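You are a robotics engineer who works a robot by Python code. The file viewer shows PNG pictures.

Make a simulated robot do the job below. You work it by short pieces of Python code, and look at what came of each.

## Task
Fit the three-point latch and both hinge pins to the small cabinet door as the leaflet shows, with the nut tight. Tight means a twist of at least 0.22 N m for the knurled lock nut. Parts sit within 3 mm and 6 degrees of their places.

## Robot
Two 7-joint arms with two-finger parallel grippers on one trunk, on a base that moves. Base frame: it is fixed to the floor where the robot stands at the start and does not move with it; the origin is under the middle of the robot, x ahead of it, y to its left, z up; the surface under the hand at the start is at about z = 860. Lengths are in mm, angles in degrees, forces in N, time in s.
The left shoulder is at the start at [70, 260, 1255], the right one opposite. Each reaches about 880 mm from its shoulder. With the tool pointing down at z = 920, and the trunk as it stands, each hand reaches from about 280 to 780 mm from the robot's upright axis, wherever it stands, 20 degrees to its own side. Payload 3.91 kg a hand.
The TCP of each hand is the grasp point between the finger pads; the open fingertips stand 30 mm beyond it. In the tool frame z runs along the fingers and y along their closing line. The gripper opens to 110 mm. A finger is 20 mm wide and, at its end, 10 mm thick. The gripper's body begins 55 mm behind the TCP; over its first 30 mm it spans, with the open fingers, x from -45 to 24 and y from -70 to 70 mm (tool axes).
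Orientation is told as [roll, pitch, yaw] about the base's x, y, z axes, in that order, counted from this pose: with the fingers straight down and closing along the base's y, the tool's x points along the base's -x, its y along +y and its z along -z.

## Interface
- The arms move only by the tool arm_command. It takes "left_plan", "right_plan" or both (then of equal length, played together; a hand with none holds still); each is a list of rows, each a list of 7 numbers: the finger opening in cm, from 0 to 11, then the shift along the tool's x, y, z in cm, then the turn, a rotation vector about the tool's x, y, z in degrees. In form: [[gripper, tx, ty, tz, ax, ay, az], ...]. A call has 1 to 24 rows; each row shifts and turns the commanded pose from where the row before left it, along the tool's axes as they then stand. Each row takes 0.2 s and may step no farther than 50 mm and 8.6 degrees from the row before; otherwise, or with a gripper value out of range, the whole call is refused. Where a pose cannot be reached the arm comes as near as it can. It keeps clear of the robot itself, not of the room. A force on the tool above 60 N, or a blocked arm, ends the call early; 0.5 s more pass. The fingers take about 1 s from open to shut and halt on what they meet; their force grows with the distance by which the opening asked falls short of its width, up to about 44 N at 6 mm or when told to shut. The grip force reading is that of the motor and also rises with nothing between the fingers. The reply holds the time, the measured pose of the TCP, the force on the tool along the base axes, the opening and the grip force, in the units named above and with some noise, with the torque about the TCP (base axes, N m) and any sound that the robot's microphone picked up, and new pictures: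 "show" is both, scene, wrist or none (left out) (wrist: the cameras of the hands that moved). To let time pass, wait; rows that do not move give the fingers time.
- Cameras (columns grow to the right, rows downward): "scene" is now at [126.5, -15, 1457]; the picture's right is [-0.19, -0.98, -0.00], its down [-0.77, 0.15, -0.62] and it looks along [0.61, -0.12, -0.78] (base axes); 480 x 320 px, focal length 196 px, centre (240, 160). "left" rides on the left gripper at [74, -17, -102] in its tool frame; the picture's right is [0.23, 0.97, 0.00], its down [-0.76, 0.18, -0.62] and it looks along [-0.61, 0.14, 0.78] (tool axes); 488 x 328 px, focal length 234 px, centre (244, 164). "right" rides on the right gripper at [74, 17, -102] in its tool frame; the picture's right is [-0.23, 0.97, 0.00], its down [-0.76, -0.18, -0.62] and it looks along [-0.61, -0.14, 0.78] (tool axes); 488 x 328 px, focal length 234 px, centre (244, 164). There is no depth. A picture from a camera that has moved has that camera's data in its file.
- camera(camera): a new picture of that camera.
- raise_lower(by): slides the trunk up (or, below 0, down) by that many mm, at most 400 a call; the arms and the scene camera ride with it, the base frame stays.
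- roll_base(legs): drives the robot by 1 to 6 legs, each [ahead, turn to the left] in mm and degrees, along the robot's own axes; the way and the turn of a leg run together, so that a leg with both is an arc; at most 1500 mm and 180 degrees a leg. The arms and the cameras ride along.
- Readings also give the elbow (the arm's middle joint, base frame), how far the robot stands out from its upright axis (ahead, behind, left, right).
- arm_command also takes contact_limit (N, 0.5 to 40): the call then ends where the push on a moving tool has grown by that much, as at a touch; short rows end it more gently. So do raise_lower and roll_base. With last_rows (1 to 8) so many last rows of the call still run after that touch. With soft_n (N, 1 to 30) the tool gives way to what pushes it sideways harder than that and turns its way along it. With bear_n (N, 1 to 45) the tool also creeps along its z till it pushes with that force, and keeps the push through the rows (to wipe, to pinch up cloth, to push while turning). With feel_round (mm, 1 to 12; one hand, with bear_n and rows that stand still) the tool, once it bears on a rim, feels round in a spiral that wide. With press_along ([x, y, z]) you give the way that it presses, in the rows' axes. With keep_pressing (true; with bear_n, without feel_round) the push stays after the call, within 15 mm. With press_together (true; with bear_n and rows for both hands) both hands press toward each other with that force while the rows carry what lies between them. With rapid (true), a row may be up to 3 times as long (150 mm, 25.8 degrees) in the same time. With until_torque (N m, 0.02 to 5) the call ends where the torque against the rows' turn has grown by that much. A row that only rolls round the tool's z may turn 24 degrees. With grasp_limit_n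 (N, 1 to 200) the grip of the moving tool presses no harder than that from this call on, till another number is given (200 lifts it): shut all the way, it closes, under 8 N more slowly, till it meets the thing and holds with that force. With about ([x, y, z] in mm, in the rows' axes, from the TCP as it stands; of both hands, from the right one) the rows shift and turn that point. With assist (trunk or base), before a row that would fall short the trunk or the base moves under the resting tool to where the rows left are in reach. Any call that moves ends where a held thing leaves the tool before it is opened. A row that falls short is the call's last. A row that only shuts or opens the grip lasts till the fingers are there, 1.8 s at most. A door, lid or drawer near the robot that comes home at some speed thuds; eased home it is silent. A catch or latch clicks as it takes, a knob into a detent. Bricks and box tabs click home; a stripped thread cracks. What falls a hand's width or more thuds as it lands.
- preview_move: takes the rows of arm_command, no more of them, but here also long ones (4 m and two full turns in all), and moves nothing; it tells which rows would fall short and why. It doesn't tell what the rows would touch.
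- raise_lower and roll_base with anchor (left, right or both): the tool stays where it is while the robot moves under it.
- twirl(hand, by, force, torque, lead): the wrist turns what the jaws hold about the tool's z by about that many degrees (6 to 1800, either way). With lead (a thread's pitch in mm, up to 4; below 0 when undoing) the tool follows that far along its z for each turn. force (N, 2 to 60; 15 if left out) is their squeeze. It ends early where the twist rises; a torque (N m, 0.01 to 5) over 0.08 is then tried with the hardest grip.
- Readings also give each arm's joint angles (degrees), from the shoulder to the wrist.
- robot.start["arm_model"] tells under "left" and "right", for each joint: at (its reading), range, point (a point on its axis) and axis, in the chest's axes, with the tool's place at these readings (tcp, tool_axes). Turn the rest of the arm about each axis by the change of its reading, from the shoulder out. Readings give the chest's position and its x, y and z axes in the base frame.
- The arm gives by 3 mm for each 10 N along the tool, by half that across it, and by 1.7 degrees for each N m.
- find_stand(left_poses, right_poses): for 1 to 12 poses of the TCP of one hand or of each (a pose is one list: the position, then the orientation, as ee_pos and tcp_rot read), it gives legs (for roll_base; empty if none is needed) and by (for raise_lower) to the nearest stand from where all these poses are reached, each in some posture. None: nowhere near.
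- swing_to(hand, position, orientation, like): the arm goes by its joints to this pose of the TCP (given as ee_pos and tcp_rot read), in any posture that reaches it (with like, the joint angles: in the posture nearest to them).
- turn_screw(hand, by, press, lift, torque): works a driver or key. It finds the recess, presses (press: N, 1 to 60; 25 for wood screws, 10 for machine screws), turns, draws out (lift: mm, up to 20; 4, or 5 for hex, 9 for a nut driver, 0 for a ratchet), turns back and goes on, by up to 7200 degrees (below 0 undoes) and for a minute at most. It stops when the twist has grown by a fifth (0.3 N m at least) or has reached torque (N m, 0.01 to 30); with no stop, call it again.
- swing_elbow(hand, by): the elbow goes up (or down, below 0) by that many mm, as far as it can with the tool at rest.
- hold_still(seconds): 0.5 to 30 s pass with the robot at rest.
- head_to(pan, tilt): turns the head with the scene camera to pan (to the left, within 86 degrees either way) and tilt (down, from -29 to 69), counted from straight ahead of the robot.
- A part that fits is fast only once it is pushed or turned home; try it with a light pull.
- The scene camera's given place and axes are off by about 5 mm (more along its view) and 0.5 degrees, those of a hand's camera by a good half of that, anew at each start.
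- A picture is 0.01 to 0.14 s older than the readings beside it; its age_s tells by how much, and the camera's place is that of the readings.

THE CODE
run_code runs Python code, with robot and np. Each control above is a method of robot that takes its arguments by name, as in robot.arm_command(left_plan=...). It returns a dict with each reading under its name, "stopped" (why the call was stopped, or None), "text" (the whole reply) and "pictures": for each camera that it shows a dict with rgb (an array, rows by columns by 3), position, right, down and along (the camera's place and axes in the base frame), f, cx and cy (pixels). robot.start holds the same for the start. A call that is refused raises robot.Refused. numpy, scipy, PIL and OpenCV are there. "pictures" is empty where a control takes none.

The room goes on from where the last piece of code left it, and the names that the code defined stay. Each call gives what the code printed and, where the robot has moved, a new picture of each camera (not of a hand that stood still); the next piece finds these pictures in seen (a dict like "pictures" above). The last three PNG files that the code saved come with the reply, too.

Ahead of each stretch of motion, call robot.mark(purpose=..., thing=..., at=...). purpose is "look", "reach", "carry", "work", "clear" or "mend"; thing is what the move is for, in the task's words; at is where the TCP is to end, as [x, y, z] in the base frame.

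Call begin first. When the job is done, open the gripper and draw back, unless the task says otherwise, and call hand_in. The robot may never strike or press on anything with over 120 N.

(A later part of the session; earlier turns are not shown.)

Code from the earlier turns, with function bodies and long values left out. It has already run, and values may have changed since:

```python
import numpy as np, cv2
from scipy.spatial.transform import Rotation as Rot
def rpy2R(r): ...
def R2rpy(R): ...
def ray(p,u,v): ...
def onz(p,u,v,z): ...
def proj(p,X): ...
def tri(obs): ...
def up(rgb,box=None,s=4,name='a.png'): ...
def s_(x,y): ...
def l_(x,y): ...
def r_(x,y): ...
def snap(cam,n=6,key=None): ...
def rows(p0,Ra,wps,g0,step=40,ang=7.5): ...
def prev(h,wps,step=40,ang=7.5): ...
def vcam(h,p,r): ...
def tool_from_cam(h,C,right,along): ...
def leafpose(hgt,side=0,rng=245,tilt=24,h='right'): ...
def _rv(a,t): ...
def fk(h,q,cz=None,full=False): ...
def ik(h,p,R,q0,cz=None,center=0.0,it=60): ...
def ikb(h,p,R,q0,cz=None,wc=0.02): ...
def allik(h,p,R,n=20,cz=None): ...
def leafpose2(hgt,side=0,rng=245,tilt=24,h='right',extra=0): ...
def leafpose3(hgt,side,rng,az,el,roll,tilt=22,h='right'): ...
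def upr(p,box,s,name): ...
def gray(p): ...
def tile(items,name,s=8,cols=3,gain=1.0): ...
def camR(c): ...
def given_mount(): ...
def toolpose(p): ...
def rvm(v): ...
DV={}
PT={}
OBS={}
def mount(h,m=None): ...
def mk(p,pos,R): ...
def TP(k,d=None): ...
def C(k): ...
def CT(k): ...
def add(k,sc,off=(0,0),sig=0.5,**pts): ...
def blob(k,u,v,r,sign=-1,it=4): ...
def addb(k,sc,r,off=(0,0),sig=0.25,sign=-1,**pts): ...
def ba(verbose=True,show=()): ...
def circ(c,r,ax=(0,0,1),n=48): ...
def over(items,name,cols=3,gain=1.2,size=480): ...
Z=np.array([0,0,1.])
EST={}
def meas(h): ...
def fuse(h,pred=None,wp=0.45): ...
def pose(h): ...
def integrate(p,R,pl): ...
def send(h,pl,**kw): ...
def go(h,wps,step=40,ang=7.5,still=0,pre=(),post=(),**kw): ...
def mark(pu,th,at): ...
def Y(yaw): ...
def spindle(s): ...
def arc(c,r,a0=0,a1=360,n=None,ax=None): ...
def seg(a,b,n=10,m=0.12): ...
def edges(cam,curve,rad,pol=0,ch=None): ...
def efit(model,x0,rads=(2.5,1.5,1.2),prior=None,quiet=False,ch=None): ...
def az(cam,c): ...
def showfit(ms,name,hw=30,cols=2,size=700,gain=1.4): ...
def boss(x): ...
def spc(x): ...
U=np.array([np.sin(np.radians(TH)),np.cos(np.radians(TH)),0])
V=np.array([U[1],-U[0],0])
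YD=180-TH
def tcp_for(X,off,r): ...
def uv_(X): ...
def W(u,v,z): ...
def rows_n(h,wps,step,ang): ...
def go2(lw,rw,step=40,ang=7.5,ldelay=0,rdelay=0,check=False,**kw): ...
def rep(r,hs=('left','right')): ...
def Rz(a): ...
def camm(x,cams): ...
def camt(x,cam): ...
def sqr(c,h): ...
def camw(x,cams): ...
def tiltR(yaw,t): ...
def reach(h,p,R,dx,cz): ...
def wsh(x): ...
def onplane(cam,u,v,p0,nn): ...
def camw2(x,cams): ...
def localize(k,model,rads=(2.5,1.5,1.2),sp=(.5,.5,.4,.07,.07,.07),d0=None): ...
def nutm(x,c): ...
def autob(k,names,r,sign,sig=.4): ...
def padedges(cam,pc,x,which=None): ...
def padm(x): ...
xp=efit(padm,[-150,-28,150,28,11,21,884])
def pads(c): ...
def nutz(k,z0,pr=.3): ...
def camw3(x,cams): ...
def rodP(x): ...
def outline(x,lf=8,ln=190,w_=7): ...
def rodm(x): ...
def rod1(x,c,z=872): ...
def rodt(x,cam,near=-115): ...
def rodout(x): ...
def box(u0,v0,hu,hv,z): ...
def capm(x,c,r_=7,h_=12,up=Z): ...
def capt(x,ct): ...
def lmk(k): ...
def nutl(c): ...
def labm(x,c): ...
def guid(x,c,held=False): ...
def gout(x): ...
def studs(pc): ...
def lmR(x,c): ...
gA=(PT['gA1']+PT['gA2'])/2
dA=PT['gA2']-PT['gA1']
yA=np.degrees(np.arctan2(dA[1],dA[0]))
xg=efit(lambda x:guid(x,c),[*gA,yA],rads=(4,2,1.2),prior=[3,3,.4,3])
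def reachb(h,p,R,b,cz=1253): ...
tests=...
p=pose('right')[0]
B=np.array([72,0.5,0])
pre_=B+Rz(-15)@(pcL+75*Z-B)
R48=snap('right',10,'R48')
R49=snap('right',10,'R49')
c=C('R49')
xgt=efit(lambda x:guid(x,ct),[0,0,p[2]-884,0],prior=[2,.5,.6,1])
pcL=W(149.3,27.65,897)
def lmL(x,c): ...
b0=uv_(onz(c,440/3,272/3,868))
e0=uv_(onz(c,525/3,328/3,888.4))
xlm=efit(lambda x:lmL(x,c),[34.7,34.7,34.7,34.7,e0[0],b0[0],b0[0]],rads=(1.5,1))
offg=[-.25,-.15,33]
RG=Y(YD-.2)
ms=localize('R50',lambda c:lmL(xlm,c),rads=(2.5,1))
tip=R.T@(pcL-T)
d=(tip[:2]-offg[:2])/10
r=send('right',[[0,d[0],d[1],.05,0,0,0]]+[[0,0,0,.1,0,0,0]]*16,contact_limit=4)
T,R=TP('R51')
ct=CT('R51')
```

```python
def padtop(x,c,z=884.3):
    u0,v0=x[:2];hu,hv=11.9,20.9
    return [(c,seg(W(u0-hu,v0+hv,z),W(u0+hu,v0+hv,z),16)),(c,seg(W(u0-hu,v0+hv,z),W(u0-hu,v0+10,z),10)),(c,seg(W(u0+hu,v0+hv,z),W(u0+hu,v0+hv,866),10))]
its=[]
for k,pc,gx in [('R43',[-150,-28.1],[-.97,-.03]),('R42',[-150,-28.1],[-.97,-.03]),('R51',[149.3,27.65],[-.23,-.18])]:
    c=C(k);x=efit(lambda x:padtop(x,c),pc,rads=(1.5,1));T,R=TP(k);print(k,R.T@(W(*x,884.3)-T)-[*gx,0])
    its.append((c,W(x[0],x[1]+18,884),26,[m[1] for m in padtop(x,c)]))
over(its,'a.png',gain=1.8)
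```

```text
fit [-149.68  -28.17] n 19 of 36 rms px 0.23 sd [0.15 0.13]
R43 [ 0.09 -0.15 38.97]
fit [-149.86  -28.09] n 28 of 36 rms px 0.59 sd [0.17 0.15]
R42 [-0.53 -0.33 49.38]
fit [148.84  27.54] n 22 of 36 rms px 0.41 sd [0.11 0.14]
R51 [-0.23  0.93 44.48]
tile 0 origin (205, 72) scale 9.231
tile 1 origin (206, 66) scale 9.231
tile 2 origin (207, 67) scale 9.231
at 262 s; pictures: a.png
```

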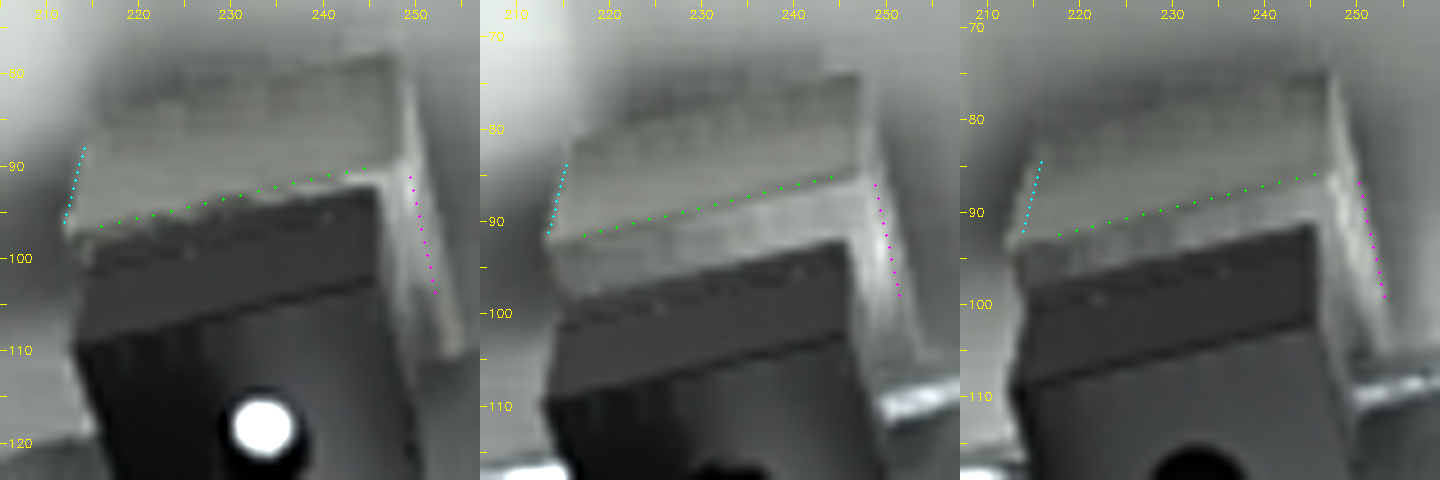

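```python
T,R=TP('R51');mark('work','second rod guide',[T[0],T[1],923])
r=send('right',[[0,-.02,.025,0,0,0,0]]+[[0,0,0,.1,0,0,0]]*14,contact_limit=12)
R52=snap('right',10,'R52');ms2=localize('R52',lambda c:lmL(xlm,c),rads=(2,1))
T,R=TP('R52');print(T,R.T@(pcL-T));ct=CT('R52')
over([(ct,[0,0,28],48,[m[1] for m in guid(xgt,ct)])],'a.png',cols=1,size=720,gain=1.4)
```

```text
right t 265.2 pos [601.6, 104.8, 922.7] rot [-0.2, -0.1, 165.9] F [0.6, 2.3, 0.2] T [0.07, 0.08, -0.01] w 18.8 gf 44.3 J [95, 1, -113, 81, -68, 8, 19]
  NOTE: stopped in row 11 (right hand): the force on the tool changed by as much as was asked; the commanded pose now lies on the row's line, as far along as the tool got {'heard': 'snap'}
   est [601.75 104.35 922.06] [ -0.1   -0.12 165.89]
fit [-0.53  0.09  0.11 -0.02  0.01 -0.1 ] n 72 of 82 rms px 0.12 sd [0.15 0.3  0.38 0.07 0.07 0.07]
[601.22 104.44 922.16] [ 0.13  0.66 25.16]
tile 0 origin (190, 82) scale 7.5
at 265 s; pictures: scene, right, a.png
```

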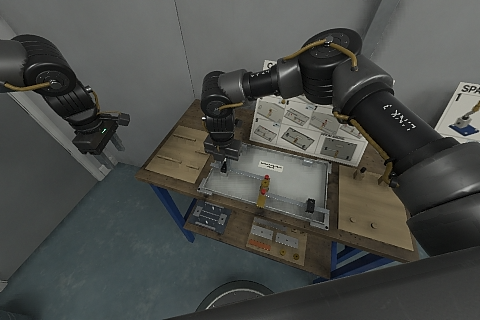

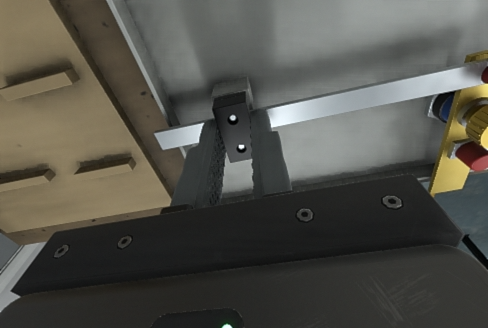

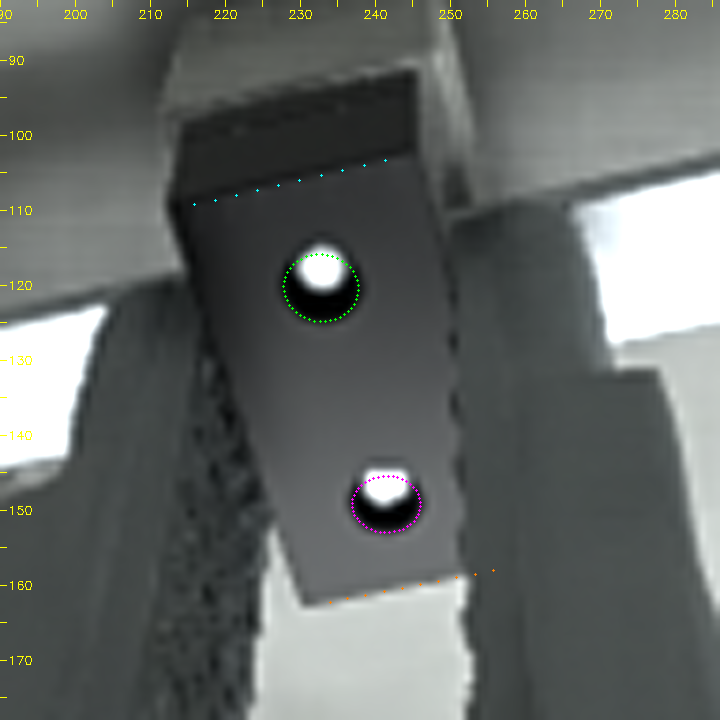

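```python
r=send('right',[[0,0,0,-.11,0,0,0]]*2+[[0]*7]*3)
R53=snap('right',8,'R53');ms2=localize('R53',lambda c:lmL(xlm,c),rads=(2,1))
for k in ('R52','R53'): print(proj(C(k),W(100,34.5,888.4)),proj(C(k),W(204.8,28,888.4)))
addb('R48',3,6,kLi=(237,181));addb('R48',3,5,nutS=(878,490));addb('L22',1,5.5,kLi=(50.5,157.5));addb('L22',1,10,nutS=(338,49.5))
add('R48',3,sig=.4,lbA=(602,241),lbB=(887,76),lbC=(540,146))
add('R34',3,sig=.4,lbA=(478,68));add('R6',3,sig=.4,lbB=(64,114));add('L21',3,sig=.4,lbA=(466,193),lbC=(325,160));add('L14',3,sig=.4,lbB=(1142,335),lbD=(1234,358));add('L17',3,sig=.4,lbB=(1081,330),lbD=(1163,350),lbA=(1270,4),lbC=(1372,37))
add('R14',1,lbA=(164.5,150),lbC=(139,155));add('R23',1,lbA=(124,133),lbC=(85.5,126.5))
for (k,n_),o in OBS.items():
    if n_ in('lbA','lbB','lbC','lbD'): print(k,n_,uv_(onz(C(k),o[0],o[1],862.3)))
```

```text
right t 266.3 pos [601.6, 104.7, 922.7] rot [-0.2, -0.1, 165.9] F [0.3, 3.5, -7.2] T [0.1, 0.09, 0.0] w 18.8 gf 44.1 J [95, 1, -113, 81, -68, 8, 19]
  NOTE: None {'left_mean force': [-0.08, 0.42, -0.1], 'right_mean force': [0.3, 3.54, -5.49]}
   est [601.74 104.3  922.06] [ -0.11  -0.13 165.89]
fit [-0.51  0.12  0.12 -0.01  0.01 -0.09] n 72 of 82 rms px 0.12 sd [0.15 0.3  0.39 0.07 0.07 0.07]
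[315.62  98.6 ] [159.76 141.41]
[315.6   98.63] [159.75 141.38]
R48 lbA [ 44.36  89.82 862.3 ]
R48 lbB [-44.81  90.22 862.3 ]
R48 lbC [ 44.6  119.12 862.3 ]
R34 lbA [ 44.87  89.97 862.3 ]
R6 lbB [ 43.39  89.18 862.3 ]
L21 lbA [ 44.8   88.89 862.3 ]
L21 lbC [ 44.64 118.98 862.3 ]
L14 lbB [-44.76  89.24 862.3 ]
L14 lbD [-45.21 119.43 862.3 ]
L17 lbB [-44.54  89.4  862.3 ]
L17 lbD [-44.99 119.48 862.3 ]
L17 lbA [ 44.51  89.16 862.3 ]
L17 lbC [ 44.25 118.91 862.3 ]
R14 lbA [ 44.22  90.14 862.3 ]
R14 lbC [ 43.84 119.03 862.3 ]
R23 lbA [ 44.74  89.15 862.3 ]
R23 lbC [ 45.15 119.49 862.3 ]
at 266 s; pictures: scene
```

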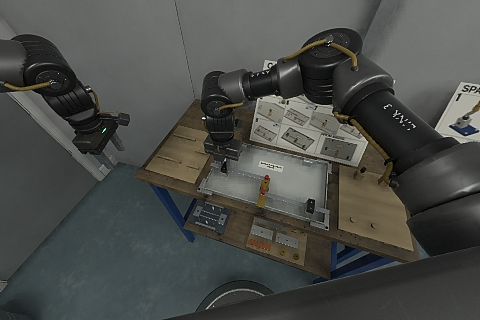

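```python
OBS[('R6','lbA')]=OBS.pop(('R6','lbB'));del OBS[('R25','kRo')]
ba(False,show=('lbA','lbB','lbC','kLi','kRi'))
for k in ('kRo','kRi','kLi','kLo','pin1','pin2'): print(k,uv_(PT[k]))
AX=np.stack([V,Z,U],1)
def knk(u,v,z,r_): return arc(W(u,v,z),r_,ax=AX)
its=[]
for k,s in [('R48',1),('L21',1),('L11',1),('R1',1),('L15',-1),('L17',-1),('R1',-1),('R0',-1),('R25',-1)]:
    its.append((C(k),W(s*125,150,884),32 if k in('R48','L21','L11','L15','L17','R25') else 22,[knk(s*110,150.5,886,3.2),knk(s*110,150.5,886,8),knk(s*140,150.5,886,3.2),knk(s*140,150.5,886,8)]))
over(its,'a.png',gain=1.3)
p1,p2=PT['pin1'],PT['pin2']
def pinc(p): return [arc(p,6.5),arc(p-16*Z,6.5),arc([p[0],p[1],898],3),box(*uv_(p)[:2],12,12,898)]
over([(C(k),p-12*Z,hw,pinc(p)) for k,p,hw in [('R13',p2,40),('R18',p2,32),('R40',p2,32),('R47',p2,36),('R12',p1,26),('L0',p1,20)]],'b.png',gain=1.5)
```

```text
left [-0.81  2.64  2.37 -0.14 -0.12  0.03] sd [0.24 0.24 0.26 0.08 0.06 0.05] at [ 72.72 -14.81 -99.31]
right [-1.32  3.52  2.43  0.42  0.07  0.1 ] sd [0.24 0.19 0.23 0.07 0.05 0.04] at [  71.66   20.52 -101.53]
scene [-3.46  1.06  2.76  0.04 -0.07 -0.1 ] sd [3.64 3.39 1.87 0.26 0.26 0.15] at [-3.46  1.06  2.76]
L1 d [-0.29 -0.09  0.22 -0.03  0.05 -0.01] rms 0.32 {'camNR': [-0.5, -0.8], 'pL2': [0.8, 0.5]}
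L11 d [ 0.39 -0.35 -0.26 -0.04 -0.02  0.03] rms 0.45 {'pL1': [1.1, -0.8]}
L4 d [ 0.35 -0.04 -0.04 -0.03 -0.02  0.04] rms 0.44 {'sNR': [0.2, -1.2]}
R24 d [ 0.1   0.17  0.09  0.01 -0.01  0.01] rms 0.46 {'sF2': [-0.4, 0.8]}
R25 d [ 0.53  0.3  -0.04 -0.01 -0.01 -0.12] rms 0.47 {'bNL': [1.0, 0.4], 'pR1': [-0.7, -1.3]}
R3 d [ 0.51 -0.1   0.14  0.03 -0.02  0.04] rms 0.31 {'cap1': [0.1, 1.0]}
kLi [710.02  35.51 885.12] [0.48 0.46 0.63]
kRi [ 656.26 -175.91  885.47] [1.69 1.86 1.73]
lbA [635.84 -12.53 861.46] [0.26 0.25 0.55]
lbB [614.32 -99.69 861.33] [0.3  0.29 0.65]
lbC [664.43 -20.1  862.37] [0.38 0.25 0.63]
kRo [-145.14  147.5   890.34]
kRi [-108.57  149.26  885.47]
kLi [109.58 149.9  885.12]
kLo [141.79 150.62 887.2 ]
pin1 [-300.6   147.07  919.71]
pin2 [-380.06  148.19  919.55]
tile 0 origin (34, 38) scale 7.5
tile 1 origin (36, 128) scale 7.5
tile 2 origin (441, 70) scale 7.5
tile 3 origin (430, -1) scale 10.909
tile 4 origin (374, 183) scale 7.5
tile 5 origin (347, 161) scale 7.5
tile 6 origin (261, -15) scale 10.909
tile 7 origin (417, 140) scale 10.909
tile 8 origin (-41, -29) scale 7.5
tile 0 origin (126, 78) scale 6.0
tile 1 origin (100, 110) scale 7.5
tile 2 origin (-6, 152) scale 7.5
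tile 3 origin (-4, 106) scale 6.667
tile 4 origin (209, 132) scale 9.231
tile 5 origin (-1, 78) scale 12.0
at 266 s; pictures: a.png, b.png
```

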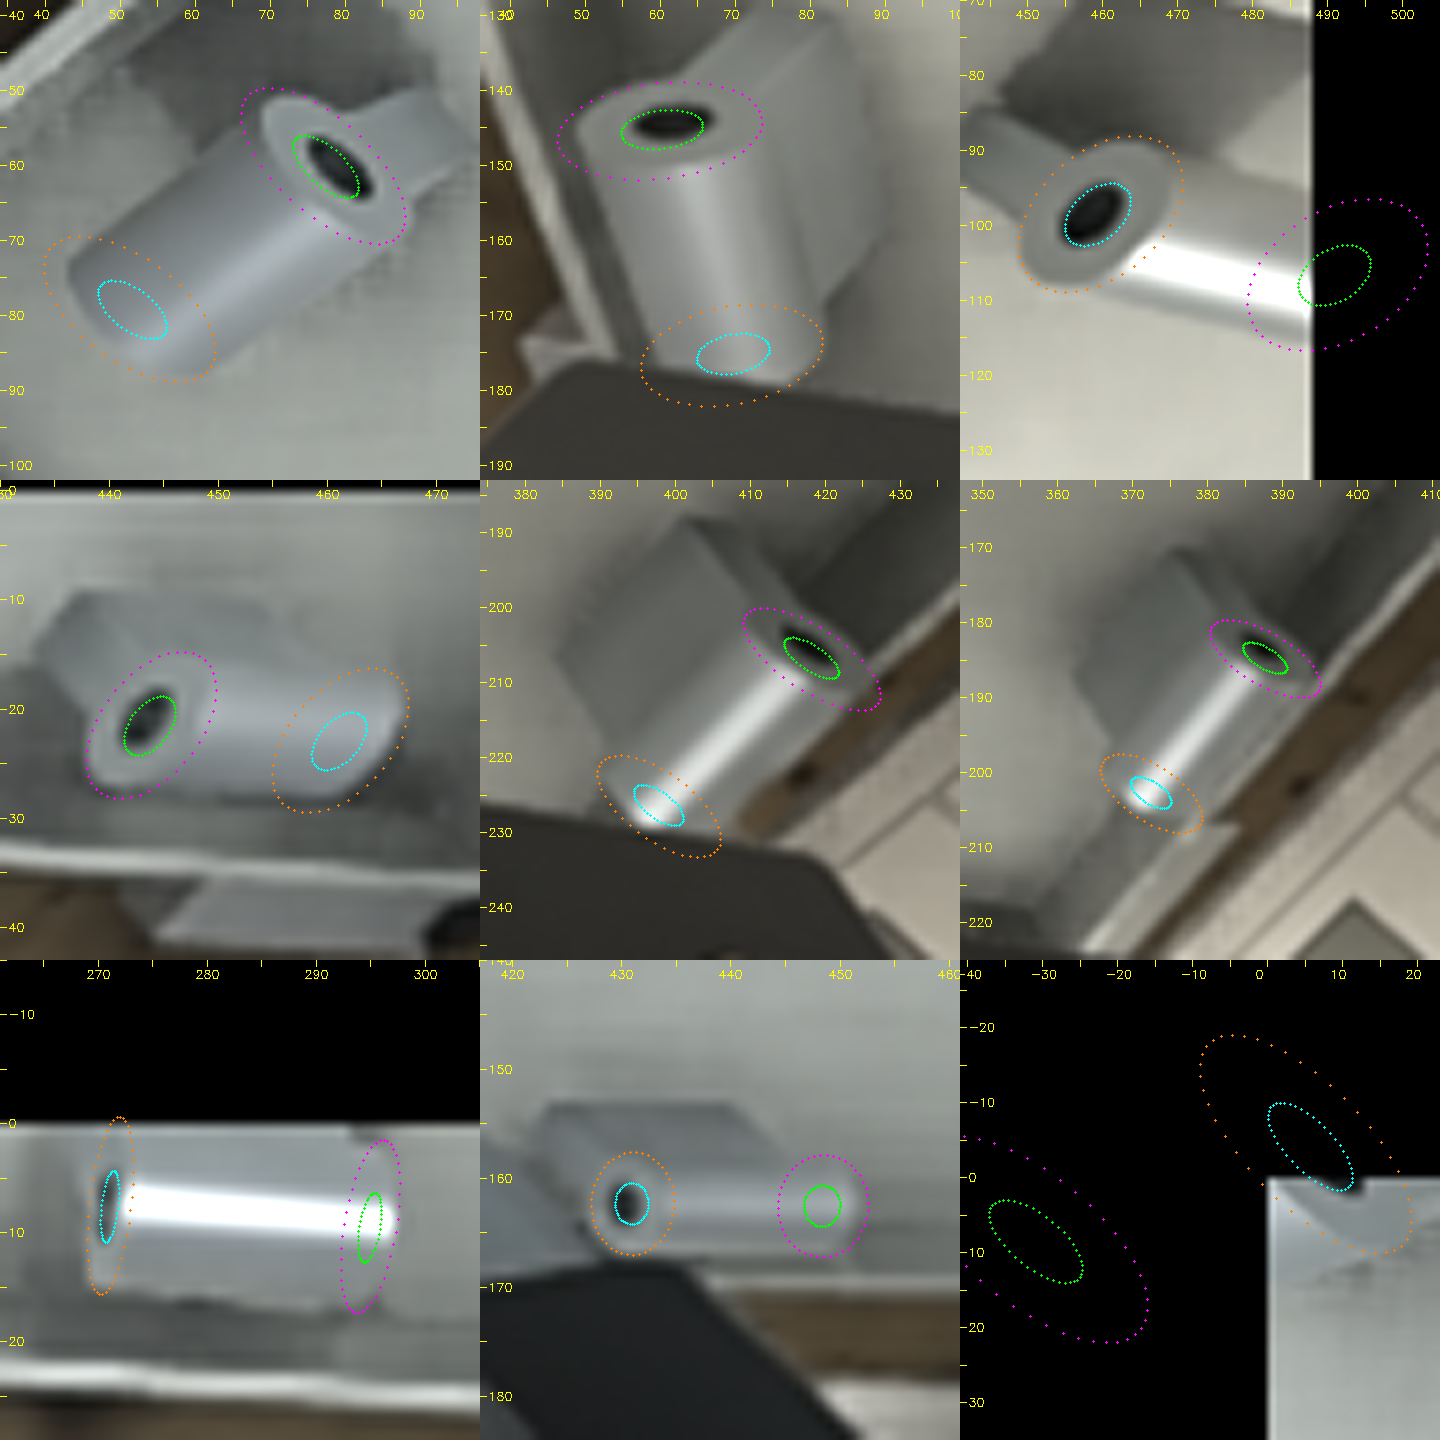

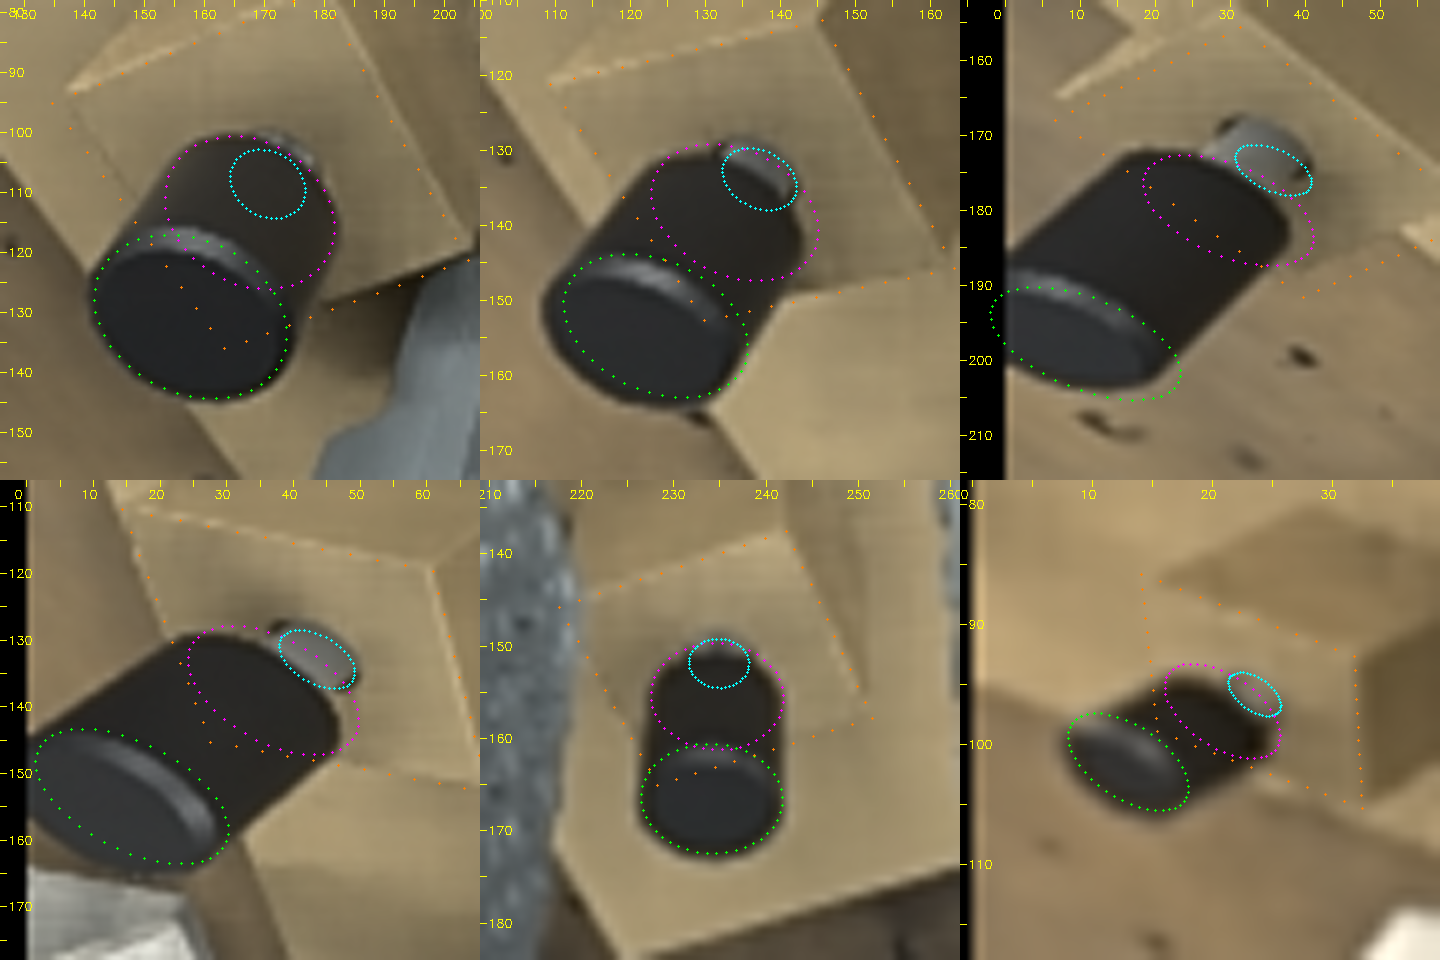

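```python
s0,r0=C('S0'),C('R0')
for nme,a,b in [('tray far-left',(1345,478),(672,552)),('tray near-left',(1385,600),(664,377)),('leaflet2 bl',(1329,450),(670,585))]:
    X,er=tri([(s0,80+a[0]/5,40+a[1]/5),(r0,b[0]/3,b[1]/3)]);print(nme,uv_(X),er)
print('rim',uv_(onz(C('R48'),150/3,128/3,876)),uv_(onz(C('L21'),100/3,360/3,876)),uv_(PT['lfBR']),uv_(PT['lfBL']))
def pinm(x,cams):
    top=np.array(x[:3]);ax=np.array([x[3],x[4],1.]);ax/=np.linalg.norm(ax);o=[]
    for c in cams: o+=cyl(c,top-ax*1,top-ax*16,6.5)
    return o
def cyl(c,A,B,r_,ends=(1,1),sides=(1,-1),n=12):
    ax=(A-B)/np.linalg.norm(A-B);d=c['position']-A;d=d-ax*(d@ax);D=np.linalg.norm(d);e1=d/D;e2=np.cross(ax,e1);M=np.stack([e1,e2,ax],1);t=np.degrees(np.arccos(r_/D));o=[]
    for s in sides:
        w_=r_*(e1*np.cos(np.radians(t))+s*e2*np.sin(np.radians(t)));o.append((c,seg(A+w_,B+w_,n)))
    if ends[0]: o.append((c,arc(A,r_,105,255,ax=M) if (c['position']-A)@ax>0 else arc(A,r_,-70,70,n=18,ax=M)))
    if ends[1]: o.append((c,arc(B,r_,-70,70,n=18,ax=M) if (c['position']-B)@ax>0 else arc(B,r_,105,255,ax=M)))
    return o
cams=[C(k) for k in ('R13','R12','R2','R0','R47')]
xp2=efit(lambda x:pinm(x,cams),[*p2,0,0],prior=[2,2,2,.03,.03])
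cams=[C(k) for k in ('R12','R2','R0','L0','R1')]
xp1=efit(lambda x:pinm(x,cams),[*p1,0,0],prior=[2,2,2,.03,.03])
def headt(al): 
    d=np.array([np.sin(np.radians(al)),0,np.cos(np.radians(al))]);return np.array([9.55,0,29.6])-6.3*d,d
H2=np.array(xp2[:3])-8*Z;Rp=tiltR(YD-90,-45);ht,dt=headt(45);print(ht,Rp@dt)
tp2=tcp_for(H2,ht,Rp);Ri=tiltR(YD+90,45);print(Ri@dt,U)
p=pose('right')[0]
mid=Rp@rvm([0,0,-90]);print('mid camera side',mid[:,0]@V)
prev('right',[(p+50*Z,None),(W(-40,75,975),Y(140)),(tp2+45*Z-10*U,Rp),(tp2,None),(tp2+60*Z,None),(W(-180,110,985),mid),(tcp_for(W(55,149.7,920),ht,Ri),Ri),(tcp_for(W(60,149.7,885.5),ht,Ri),Ri),(tcp_for(W(102,149.7,885.5),ht,Ri),Ri)],step=100,ang=25)
```

```text
tray far-left [-495.3   209.06  879.94] [1.78, 1.78]
tray near-left [-497.18   92.42  866.17] [3.45, 3.45]
leaflet2 bl [-498.78  252.42  868.71] [0.1, 0.1]
rim [124.7  169.76 876.  ] [ 99.22 171.61 876.  ] [-306.48  204.94  862.3 ] [111.78 207.84 865.27]
fit [ 588.56 -439.22  922.33    0.07    0.02] n 269 of 300 rms px 0.35 sd [0.18 0.1  0.18 0.01 0.01]
fit [ 607.7  -361.78  921.86    0.02    0.  ] n 275 of 300 rms px 0.27 sd [0.15 0.14 0.12 0.02 0.01]
[ 5.1   0.   25.15] [ 0.  0. -1.]
[0.24 0.97 0.  ] [0.24 0.97 0.  ]
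mid camera side 0.9999999999999999
19 every row is in reach
at 266 s; pictures: scene
```

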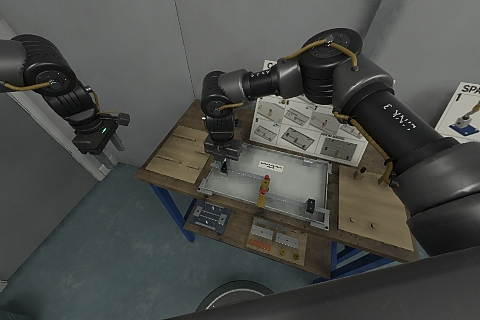

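```python
AL=50
def headt(al,sh=1.0): 
    d=np.array([np.sin(np.radians(al)),0,np.cos(np.radians(al))]);nn=np.array([-d[2],0,d[0]]);return np.array([9.55,0,30])-6.3*d+sh*nn,d
ht,dt=headt(AL);print(ht)
H2=np.array(xp2[:3])-8*np.array([xp2[3],xp2[4],1]);H2[2]=913.5;Rp=tiltR(YD-90,-AL);tp2=tcp_for(H2,ht,Rp)
p=pose('right')[0]
mark('clear','second rod guide',p+45*Z)
r=go('right',[(p+18*Z,None,32,20),(p+48*Z-20*U,None,32),(W(-45,85,972),Y(135),32)],pre=[[3.2,0,0,.1,0,0,0]])
R54=snap('right',10,'R54')
mark('reach','hinge pin',tp2)
r=go('right',[(tp2+50*Z+25*U,Rp@rvm([0,4,0]),30),(tp2+28*Z-6*U,Rp,30,14)])
R55=snap('right',10,'R55');S10=snap('scene',10,'S10')
up(R54,(0,0,488,240),3,'a.png');up(R55,(0,0,488,240),3,'b.png');up(S10,(300,110,480,260),6,'c.png')
```

```text
[ 4.08  0.   26.72]
right t 268.4 pos [608.9, -101.8, 973.8] rot [-0.3, 0.1, 135.0] F [-0.5, 0.5, 1.2] T [-0.02, 0.01, 0.02] w 31.6 gf 0.0 J [103, 32, -113, 110, -71, 4, 46]
   est [ 609.4  -101.55  974.61] [ -0.3    0.08 135.  ]
right t 271.5 pos [581.9, -460.3, 962.5] rot [0.1, -49.6, 76.1] F [-0.4, 0.7, 0.1] T [-0.01, 0.02, -0.02] w 31.6 gf 0.0 J [93, 95, -113, 88, -46, 46, 32]
   est [ 581.91 -460.32  962.59] [  0.15 -49.56  75.96]
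at 272 s; pictures: scene, right, a.png, b.png, c.png
```

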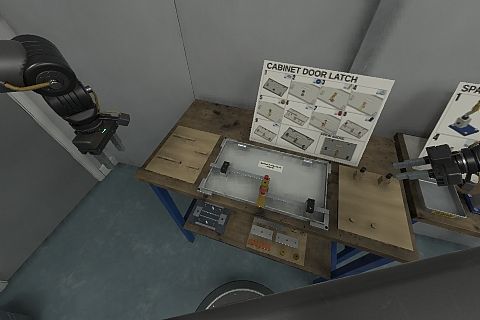

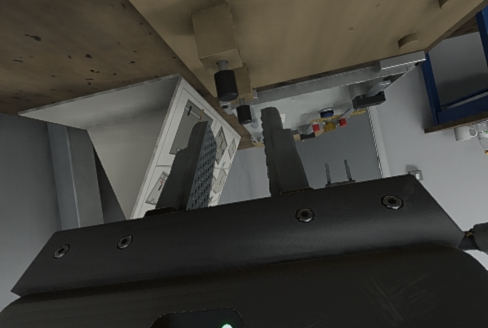

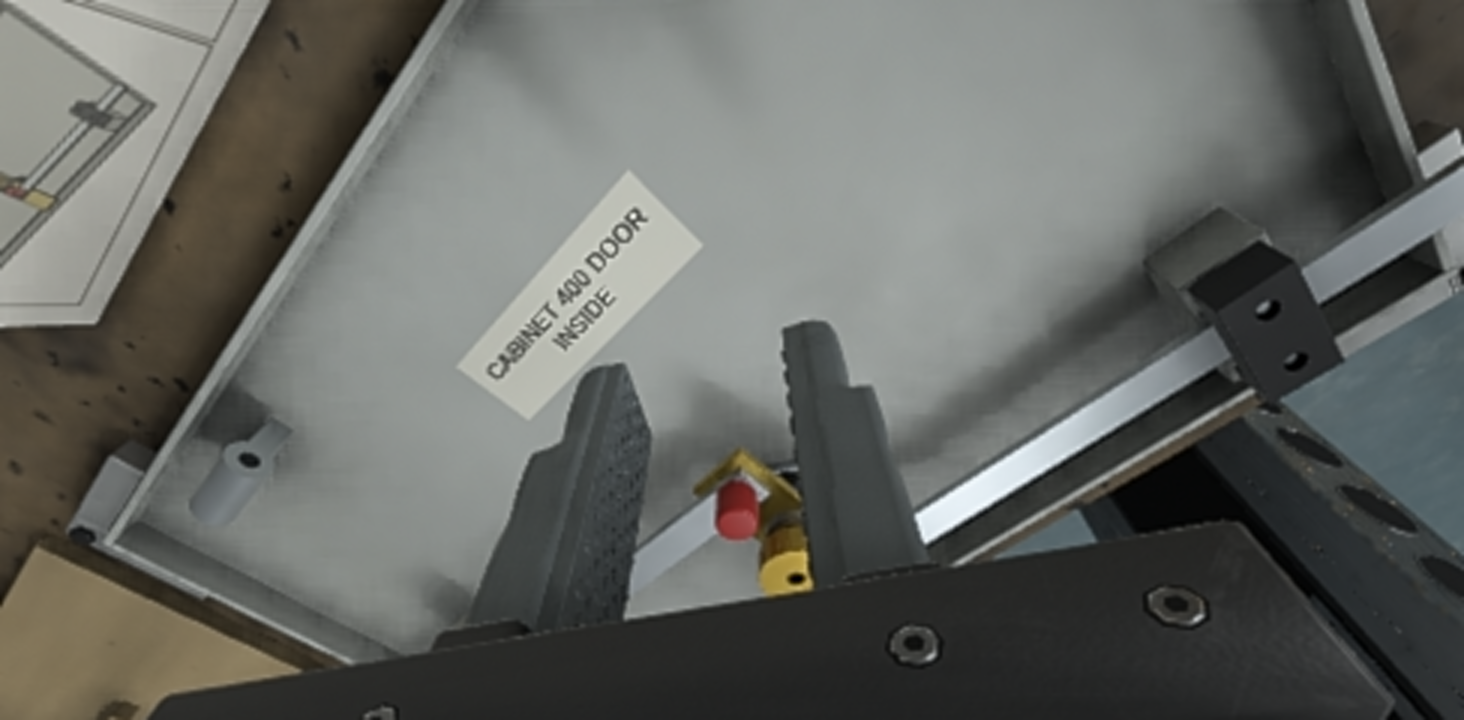

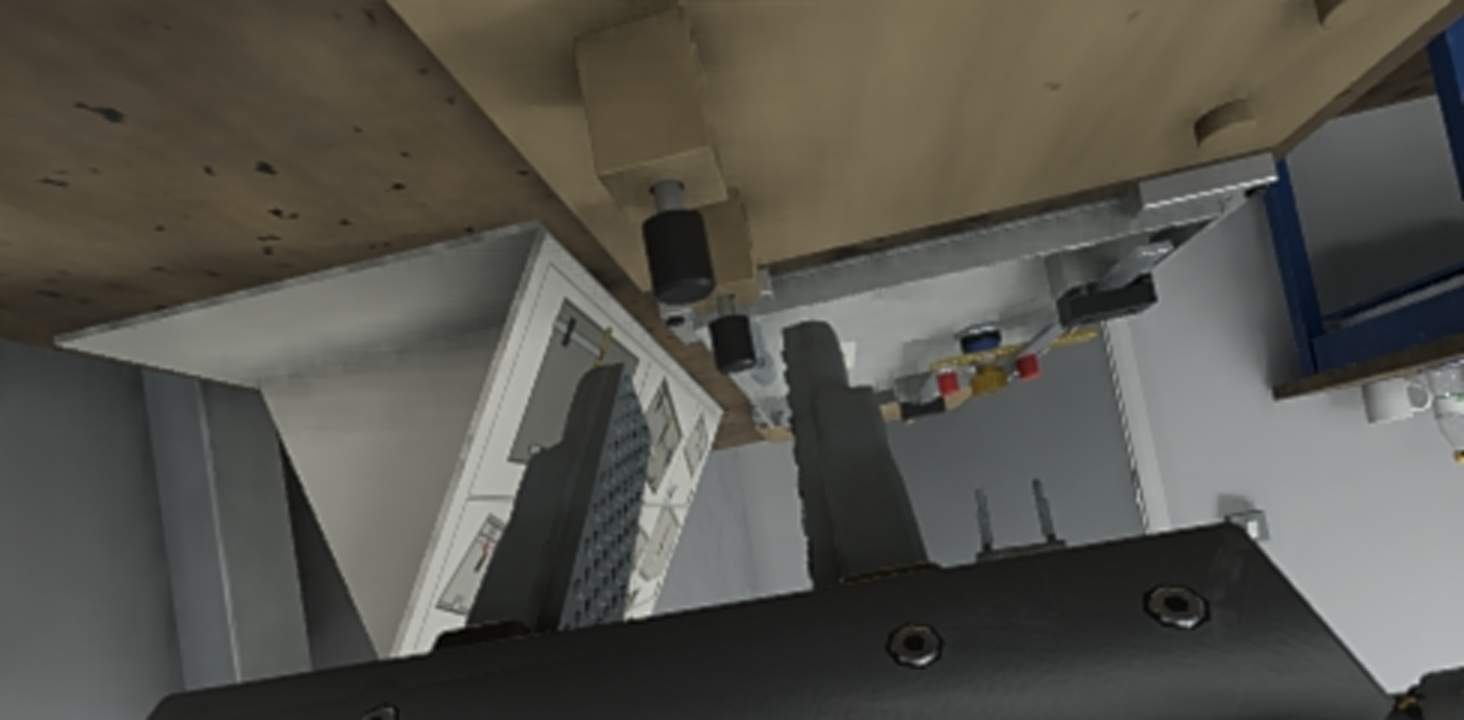

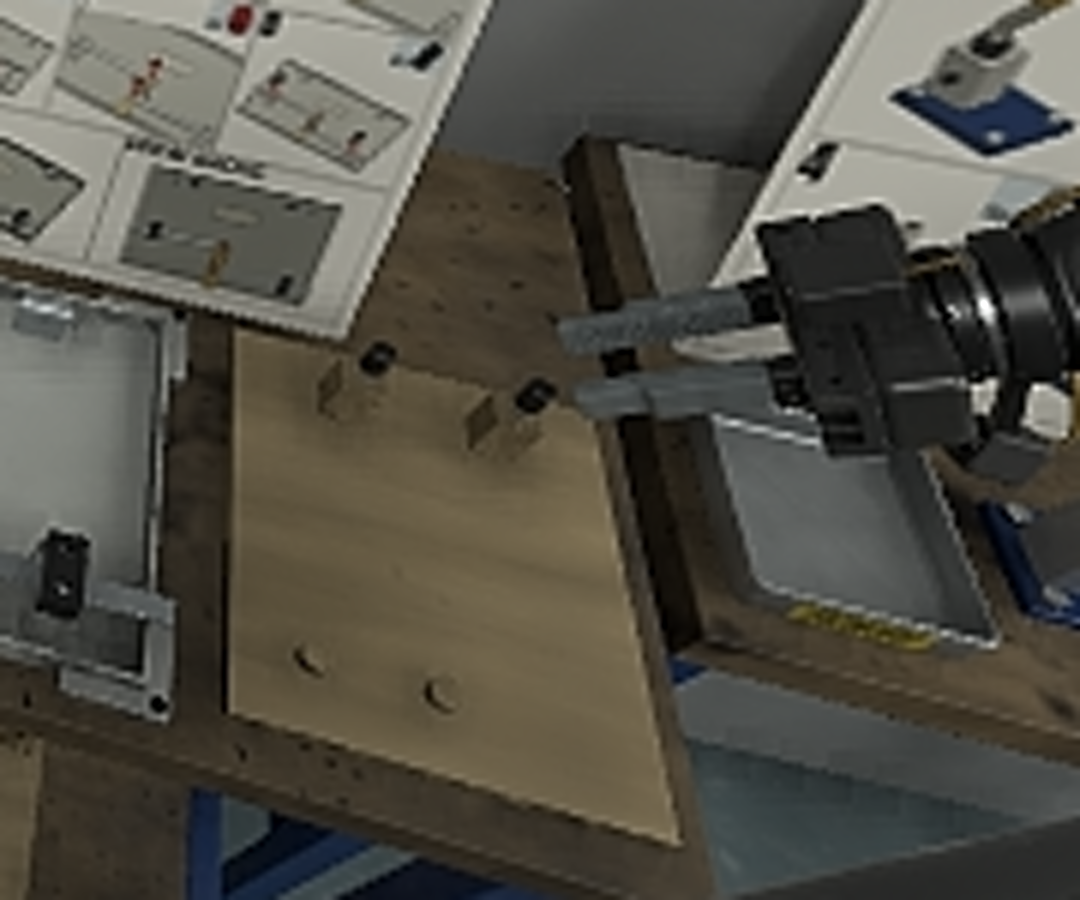

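```python
add('R55',3,b2a=(597,176),b2b=(713,146),b2c=(727,198),sNR=(1253,193),lfBR=(541,222));add('R13',1,b2a=(137,93),b2b=(180.1,75),b2c=(205,121));add('R18',1,b2a=(109,121),b2b=(144.5,113),b2c=(161,145.5));add('R12',3,b2a=(513,175),b2b=(598,137),b2c=(643,233));add('R47',1,b2b=(60.3,119.2))
autob('R18',['gA1','gA2','gB1','gB2'],7.5,-1,.3)
addb('R54',3,4.5,kLi=(249,460));addb('R54',3,4,nutS=(796,579));add('R54',3,sig=.4,lbA=(529,420),lbB=(703,244),lbC=(457,366),lbD=(629,170))
ba(False,show=('b2a','b2b','b2c'))
for k in ('b2a','b2b','b2c','kLi','lbA','lbB','lbC','lbD'): print(k,uv_(PT[k]))
print(DV['R55'])
def pinm(x,cams):
    top=np.array(x[:3]);ax=np.array([x[3],x[4],1.]);ax/=np.linalg.norm(ax);o=[]
    for c in cams: o+=cyl(c,top-ax*.7,top-ax*x[5],x[6])
    return o
cams=[C(k) for k in ('R55','R13','R12','R18','R0','R47')]
xp2=efit(lambda x:pinm(x,cams),[*xp2[:5],16,6.5],prior=[2,2,2,.03,.03,2,.5]);print(uv_(xp2[:3]),xp2[3:5]@U[:2],xp2[3:5]@V[:2])
showfit(pinm(xp2,cams),'a.png',hw=28,cols=3,size=480,gain=1.8)
```

```text
R18 gA1 -2.75 1.46
R18 gA2 -2.52 1.19
R18 gB1 -2.07 0.76
R18 gB2 -1.7 0.65
left [-0.81  2.57  2.32 -0.13 -0.09  0.02] sd [0.24 0.23 0.26 0.08 0.06 0.05] at [ 72.72 -14.89 -99.36]
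right [-1.34  3.56  2.27  0.45  0.07  0.07] sd [0.23 0.19 0.22 0.07 0.05 0.04] at [  71.64   20.56 -101.73]
scene [-3.37  0.67  2.85  0.02 -0.08 -0.11] sd [3.63 3.37 1.86 0.26 0.26 0.15] at [-3.37  0.67  2.85]
L0 d [ 0.15 -0.36  0.35 -0.06 -0.04  0.  ] rms 0.44 {'lfBR': [0.3, -1.2]}
L1 d [-0.31 -0.07  0.22 -0.03  0.05 -0.02] rms 0.32 {'camNR': [-0.5, -0.8], 'pL2': [0.8, 0.5]}
L11 d [ 0.37 -0.33 -0.26 -0.04 -0.02  0.02] rms 0.44 {'pL1': [1.1, -0.7]}
L4 d [ 0.37 -0.07  0.   -0.04 -0.02  0.05] rms 0.44 {'sNR': [0.3, -1.2]}
R12 d [ 0.26 -0.04  0.45 -0.01  0.   -0.06] rms 0.29 {'b2a': [-1.0, -0.1]}
R25 d [ 0.61  0.31 -0.06 -0.01 -0.01 -0.13] rms 0.48 {'bNL': [1.0, 0.4], 'pR1': [-0.7, -1.3]}
R3 d [ 0.66 -0.16  0.13  0.03 -0.02  0.03] rms 0.3 {'cap1': [0.1, 1.0]}
R55 d [-0.93 -0.07 -0.24 -0.03 -0.02  0.04] rms 0.66 {'b2a': [1.1, -0.6], 'sNR': [0.4, -0.9], 'lfBR': [-1.0, 0.9]}
b2a [ 596.32 -453.68  898.84] [0.45 0.25 0.57]
b2b [ 573.81 -447.99  898.97] [0.33 0.24 0.48]
b2c [ 580.07 -424.83  898.43] [0.38 0.35 0.58]
b2a [-392.57  158.79  898.84]
b2b [-392.54  135.57  898.97]
b2c [-368.55  136.    898.43]
kLi [109.97 150.22 884.72]
lbA [ 44.99  89.74 861.35]
lbB [-44.96  90.26 860.99]
lbC [ 44.69 119.5  861.96]
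lbD [-45.05 119.92 861.89]
[-0.93 -0.07 -0.24 -0.03 -0.02  0.04]
fit [ 588.59 -439.31  922.07    0.04    0.01   15.3     6.74] n 336 of 360 rms px 0.32 sd [0.13 0.07 0.12 0.01 0.01 0.12 0.03]
[-380.52  147.79  922.07] 0.022833966436283583 0.030910249881782877
tile 0 origin (199, 57) scale 8.571
tile 1 origin (135, 94) scale 8.571
tile 2 origin (161, 47) scale 8.571
tile 3 origin (99, 119) scale 8.571
tile 4 origin (265, 142) scale 8.571
tile 5 origin (-4, 119) scale 8.571
at 272 s; pictures: a.png
```

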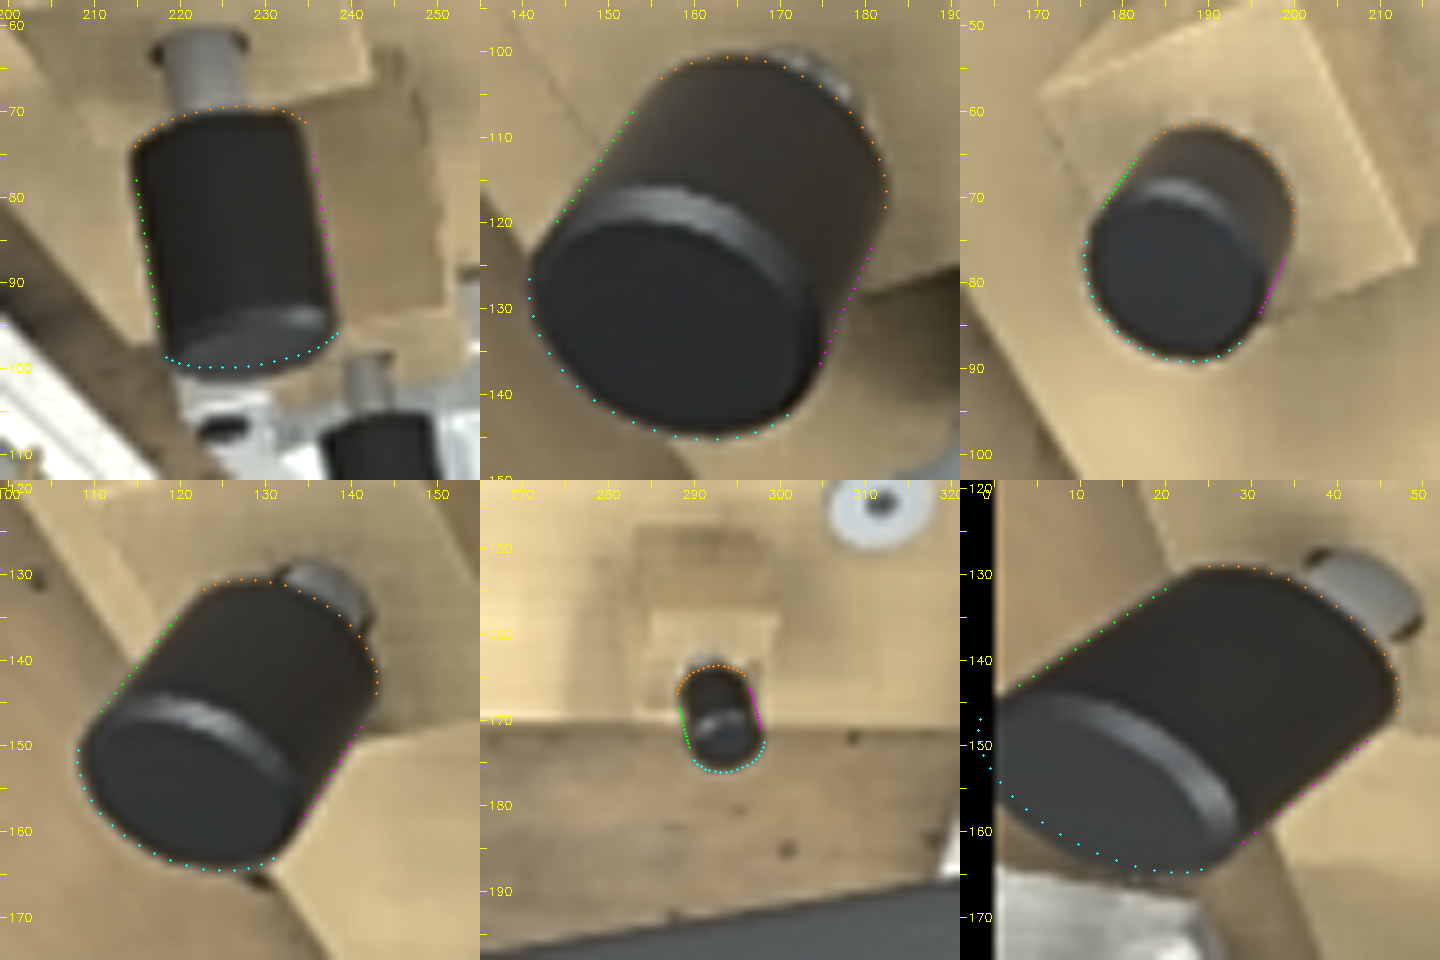

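```python
EST['right']=TP('R55');H2=W(-380.65,147.5,914.2);tp2=tcp_for(H2,ht,Rp)
r=go('right',[(tp2+8*Z-2*U,Rp,24,7),(tp2+2*Z,Rp,24,3)])
R56=snap('right',10,'R56');c=C('R56')
x=efit(lambda x:pinm(np.r_[x,xp2[3:]],[c]),xp2[:3],prior=[.6,.6,.6]);T,R=TP('R56')
Hn=H2+(x-xp2[:3]);e_=R.T@(Hn-T)-ht;print(x-xp2[:3],e_,R2rpy(R))
showfit(pinm(np.r_[x,xp2[3:]],[c]),'a.png',hw=70,size=840,gain=1.6)
```

```text
right t 273.0 pos [583.0, -457.3, 936.3] rot [0.4, -50.0, 75.3] F [0.3, -0.5, -0.4] T [-0.01, -0.01, -0.02] w 23.7 gf 0.1 J [90, 93, -118, 87, -37, 46, 34]
   est [ 583.28 -456.78  936.61] [  0.21 -50.    75.55]
fit [ 588.56 -439.28  922.16] n 47 of 60 rms px 0.31 sd [0.22 0.48 0.17]
[-0.03  0.02  0.09] [ 1.29 -1.04  1.74] [  0.37 -50.01  75.27]
tile 0 origin (164, 52) scale 6.0
at 273 s; pictures: scene, right, a.png
```

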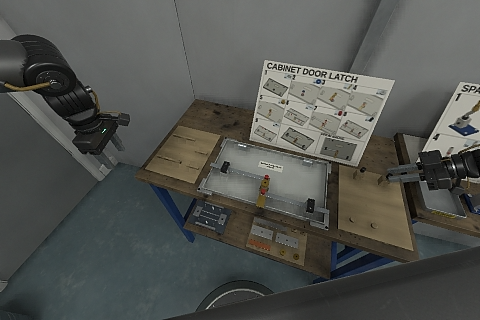

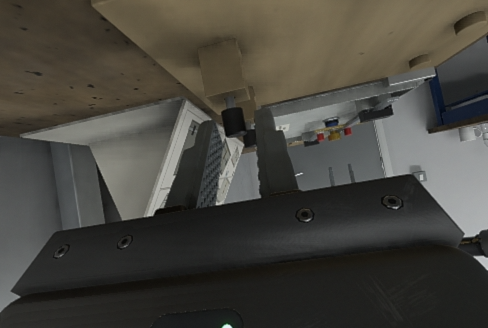

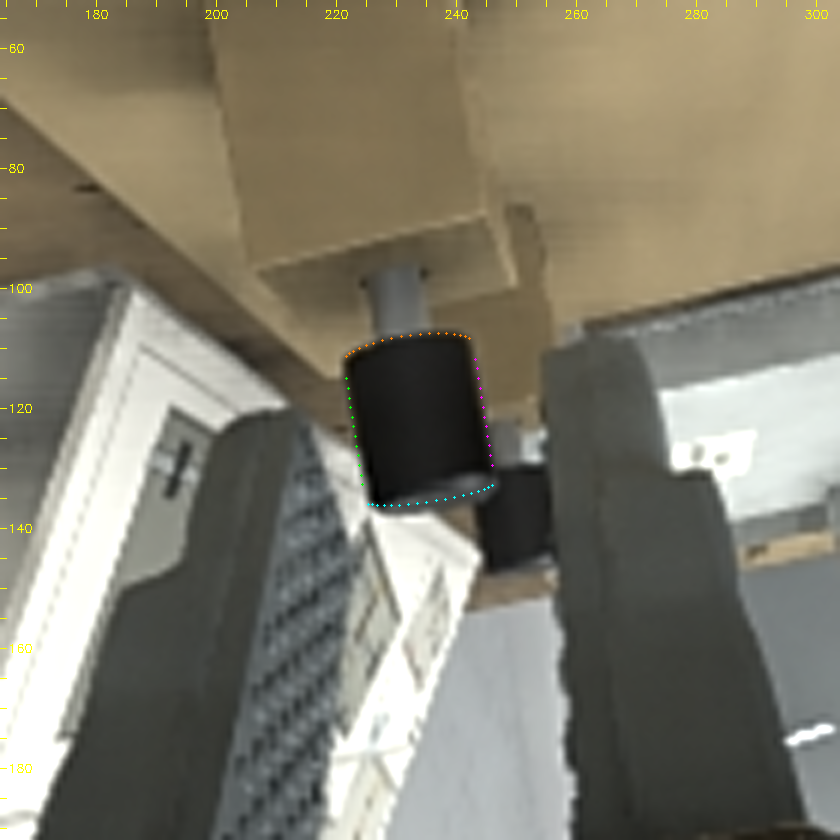

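```python
EST['right']=TP('R56');mv=(e_+R.T@U*.4)/10
r=send('right',[[2.4,*mv,0,0,0],[0]*7])
R57=snap('right',10,'R57');c=C('R57');T57,R57R=TP('R57')
x57=efit(lambda x:cyl(c,np.array(x)-.7*Z,np.array(x)-15.3*Z,6.74,sides=(1,)),xp2[:3],prior=[.6,.6,.6])
print('head in tool',R57R.T@(x57-7.9*Z-T57),'tip',R57R.T@(W(-380.9,147.4,868)-T57))
p=pose('right')[0]
mark('carry','hinge pin',W(85,150,905))
r=go('right',[(p+6*Z,None,0,3),(p+44*Z,None,0,5)],contact_limit=8)
R58=snap('right',10,'R58');S11=snap('scene',12,'S11');ct=CT('R58')
def pint(x,c,Ls=38,sides=(1,-1)):
    H=np.array(x[:3]);d=Rot.from_euler('yx',[x[3],x[4]],degrees=True).apply([0,0,1.])
    return cyl(c,H-7.2*d,H+7.4*d,6.74,sides=sides[:1])+cyl(c,H+10*d,H+(8+Ls-2)*d,3,ends=(0,0),n=25)
xpt=efit(lambda x:pint(x,ct),[*ht,AL,0],prior=[.5,.3,.5,.5,2])
over([(c,H2,40,[m[1] for m in cyl(c,x57-.7*Z,x57-15.3*Z,6.74,sides=(1,))]),(ct,ht+18*dt,60,[m[1] for m in pint(xpt,ct)])],'a.png',cols=2,size=720,gain=1.6)
```

```text
right t 273.7 pos [585.1, -457.9, 935.2] rot [-0.3, -50.2, 75.8] F [0.3, 0.0, 1.1] T [0.02, -0.07, -0.01] w 11.7 gf 44.1 J [90, 93, -118, 87, -35, 46, 35]
   est [ 584.57 -456.64  934.52] [ -0.02 -50.08  75.59]
fit [ 589.62 -439.5   921.18] n 34 of 48 rms px 0.24 sd [0.32 0.62 0.2 ]
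head in tool [ 4.69  0.01 27.43] tip [39.73  1.62 56.1 ]
right t 276.1 pos [585.1, -456.3, 977.5] rot [-0.3, -50.1, 75.9] F [0.6, -0.3, 0.1] T [-0.01, -0.02, 0.02] w 12.2 gf 44.5 J [92, 96, -110, 89, -48, 45, 33]
   est [ 584.67 -455.87  977.98] [ -0.23 -50.07  75.79]
fit [ 5.49  0.25 26.44 48.11  1.  ] n 86 of 98 rms px 0.43 sd [0.32 0.15 0.63 1.79 0.43]
tile 0 origin (198, 85) scale 9.0
tile 1 origin (171, 37) scale 6.0
at 276 s; pictures: scene, right, a.png
```

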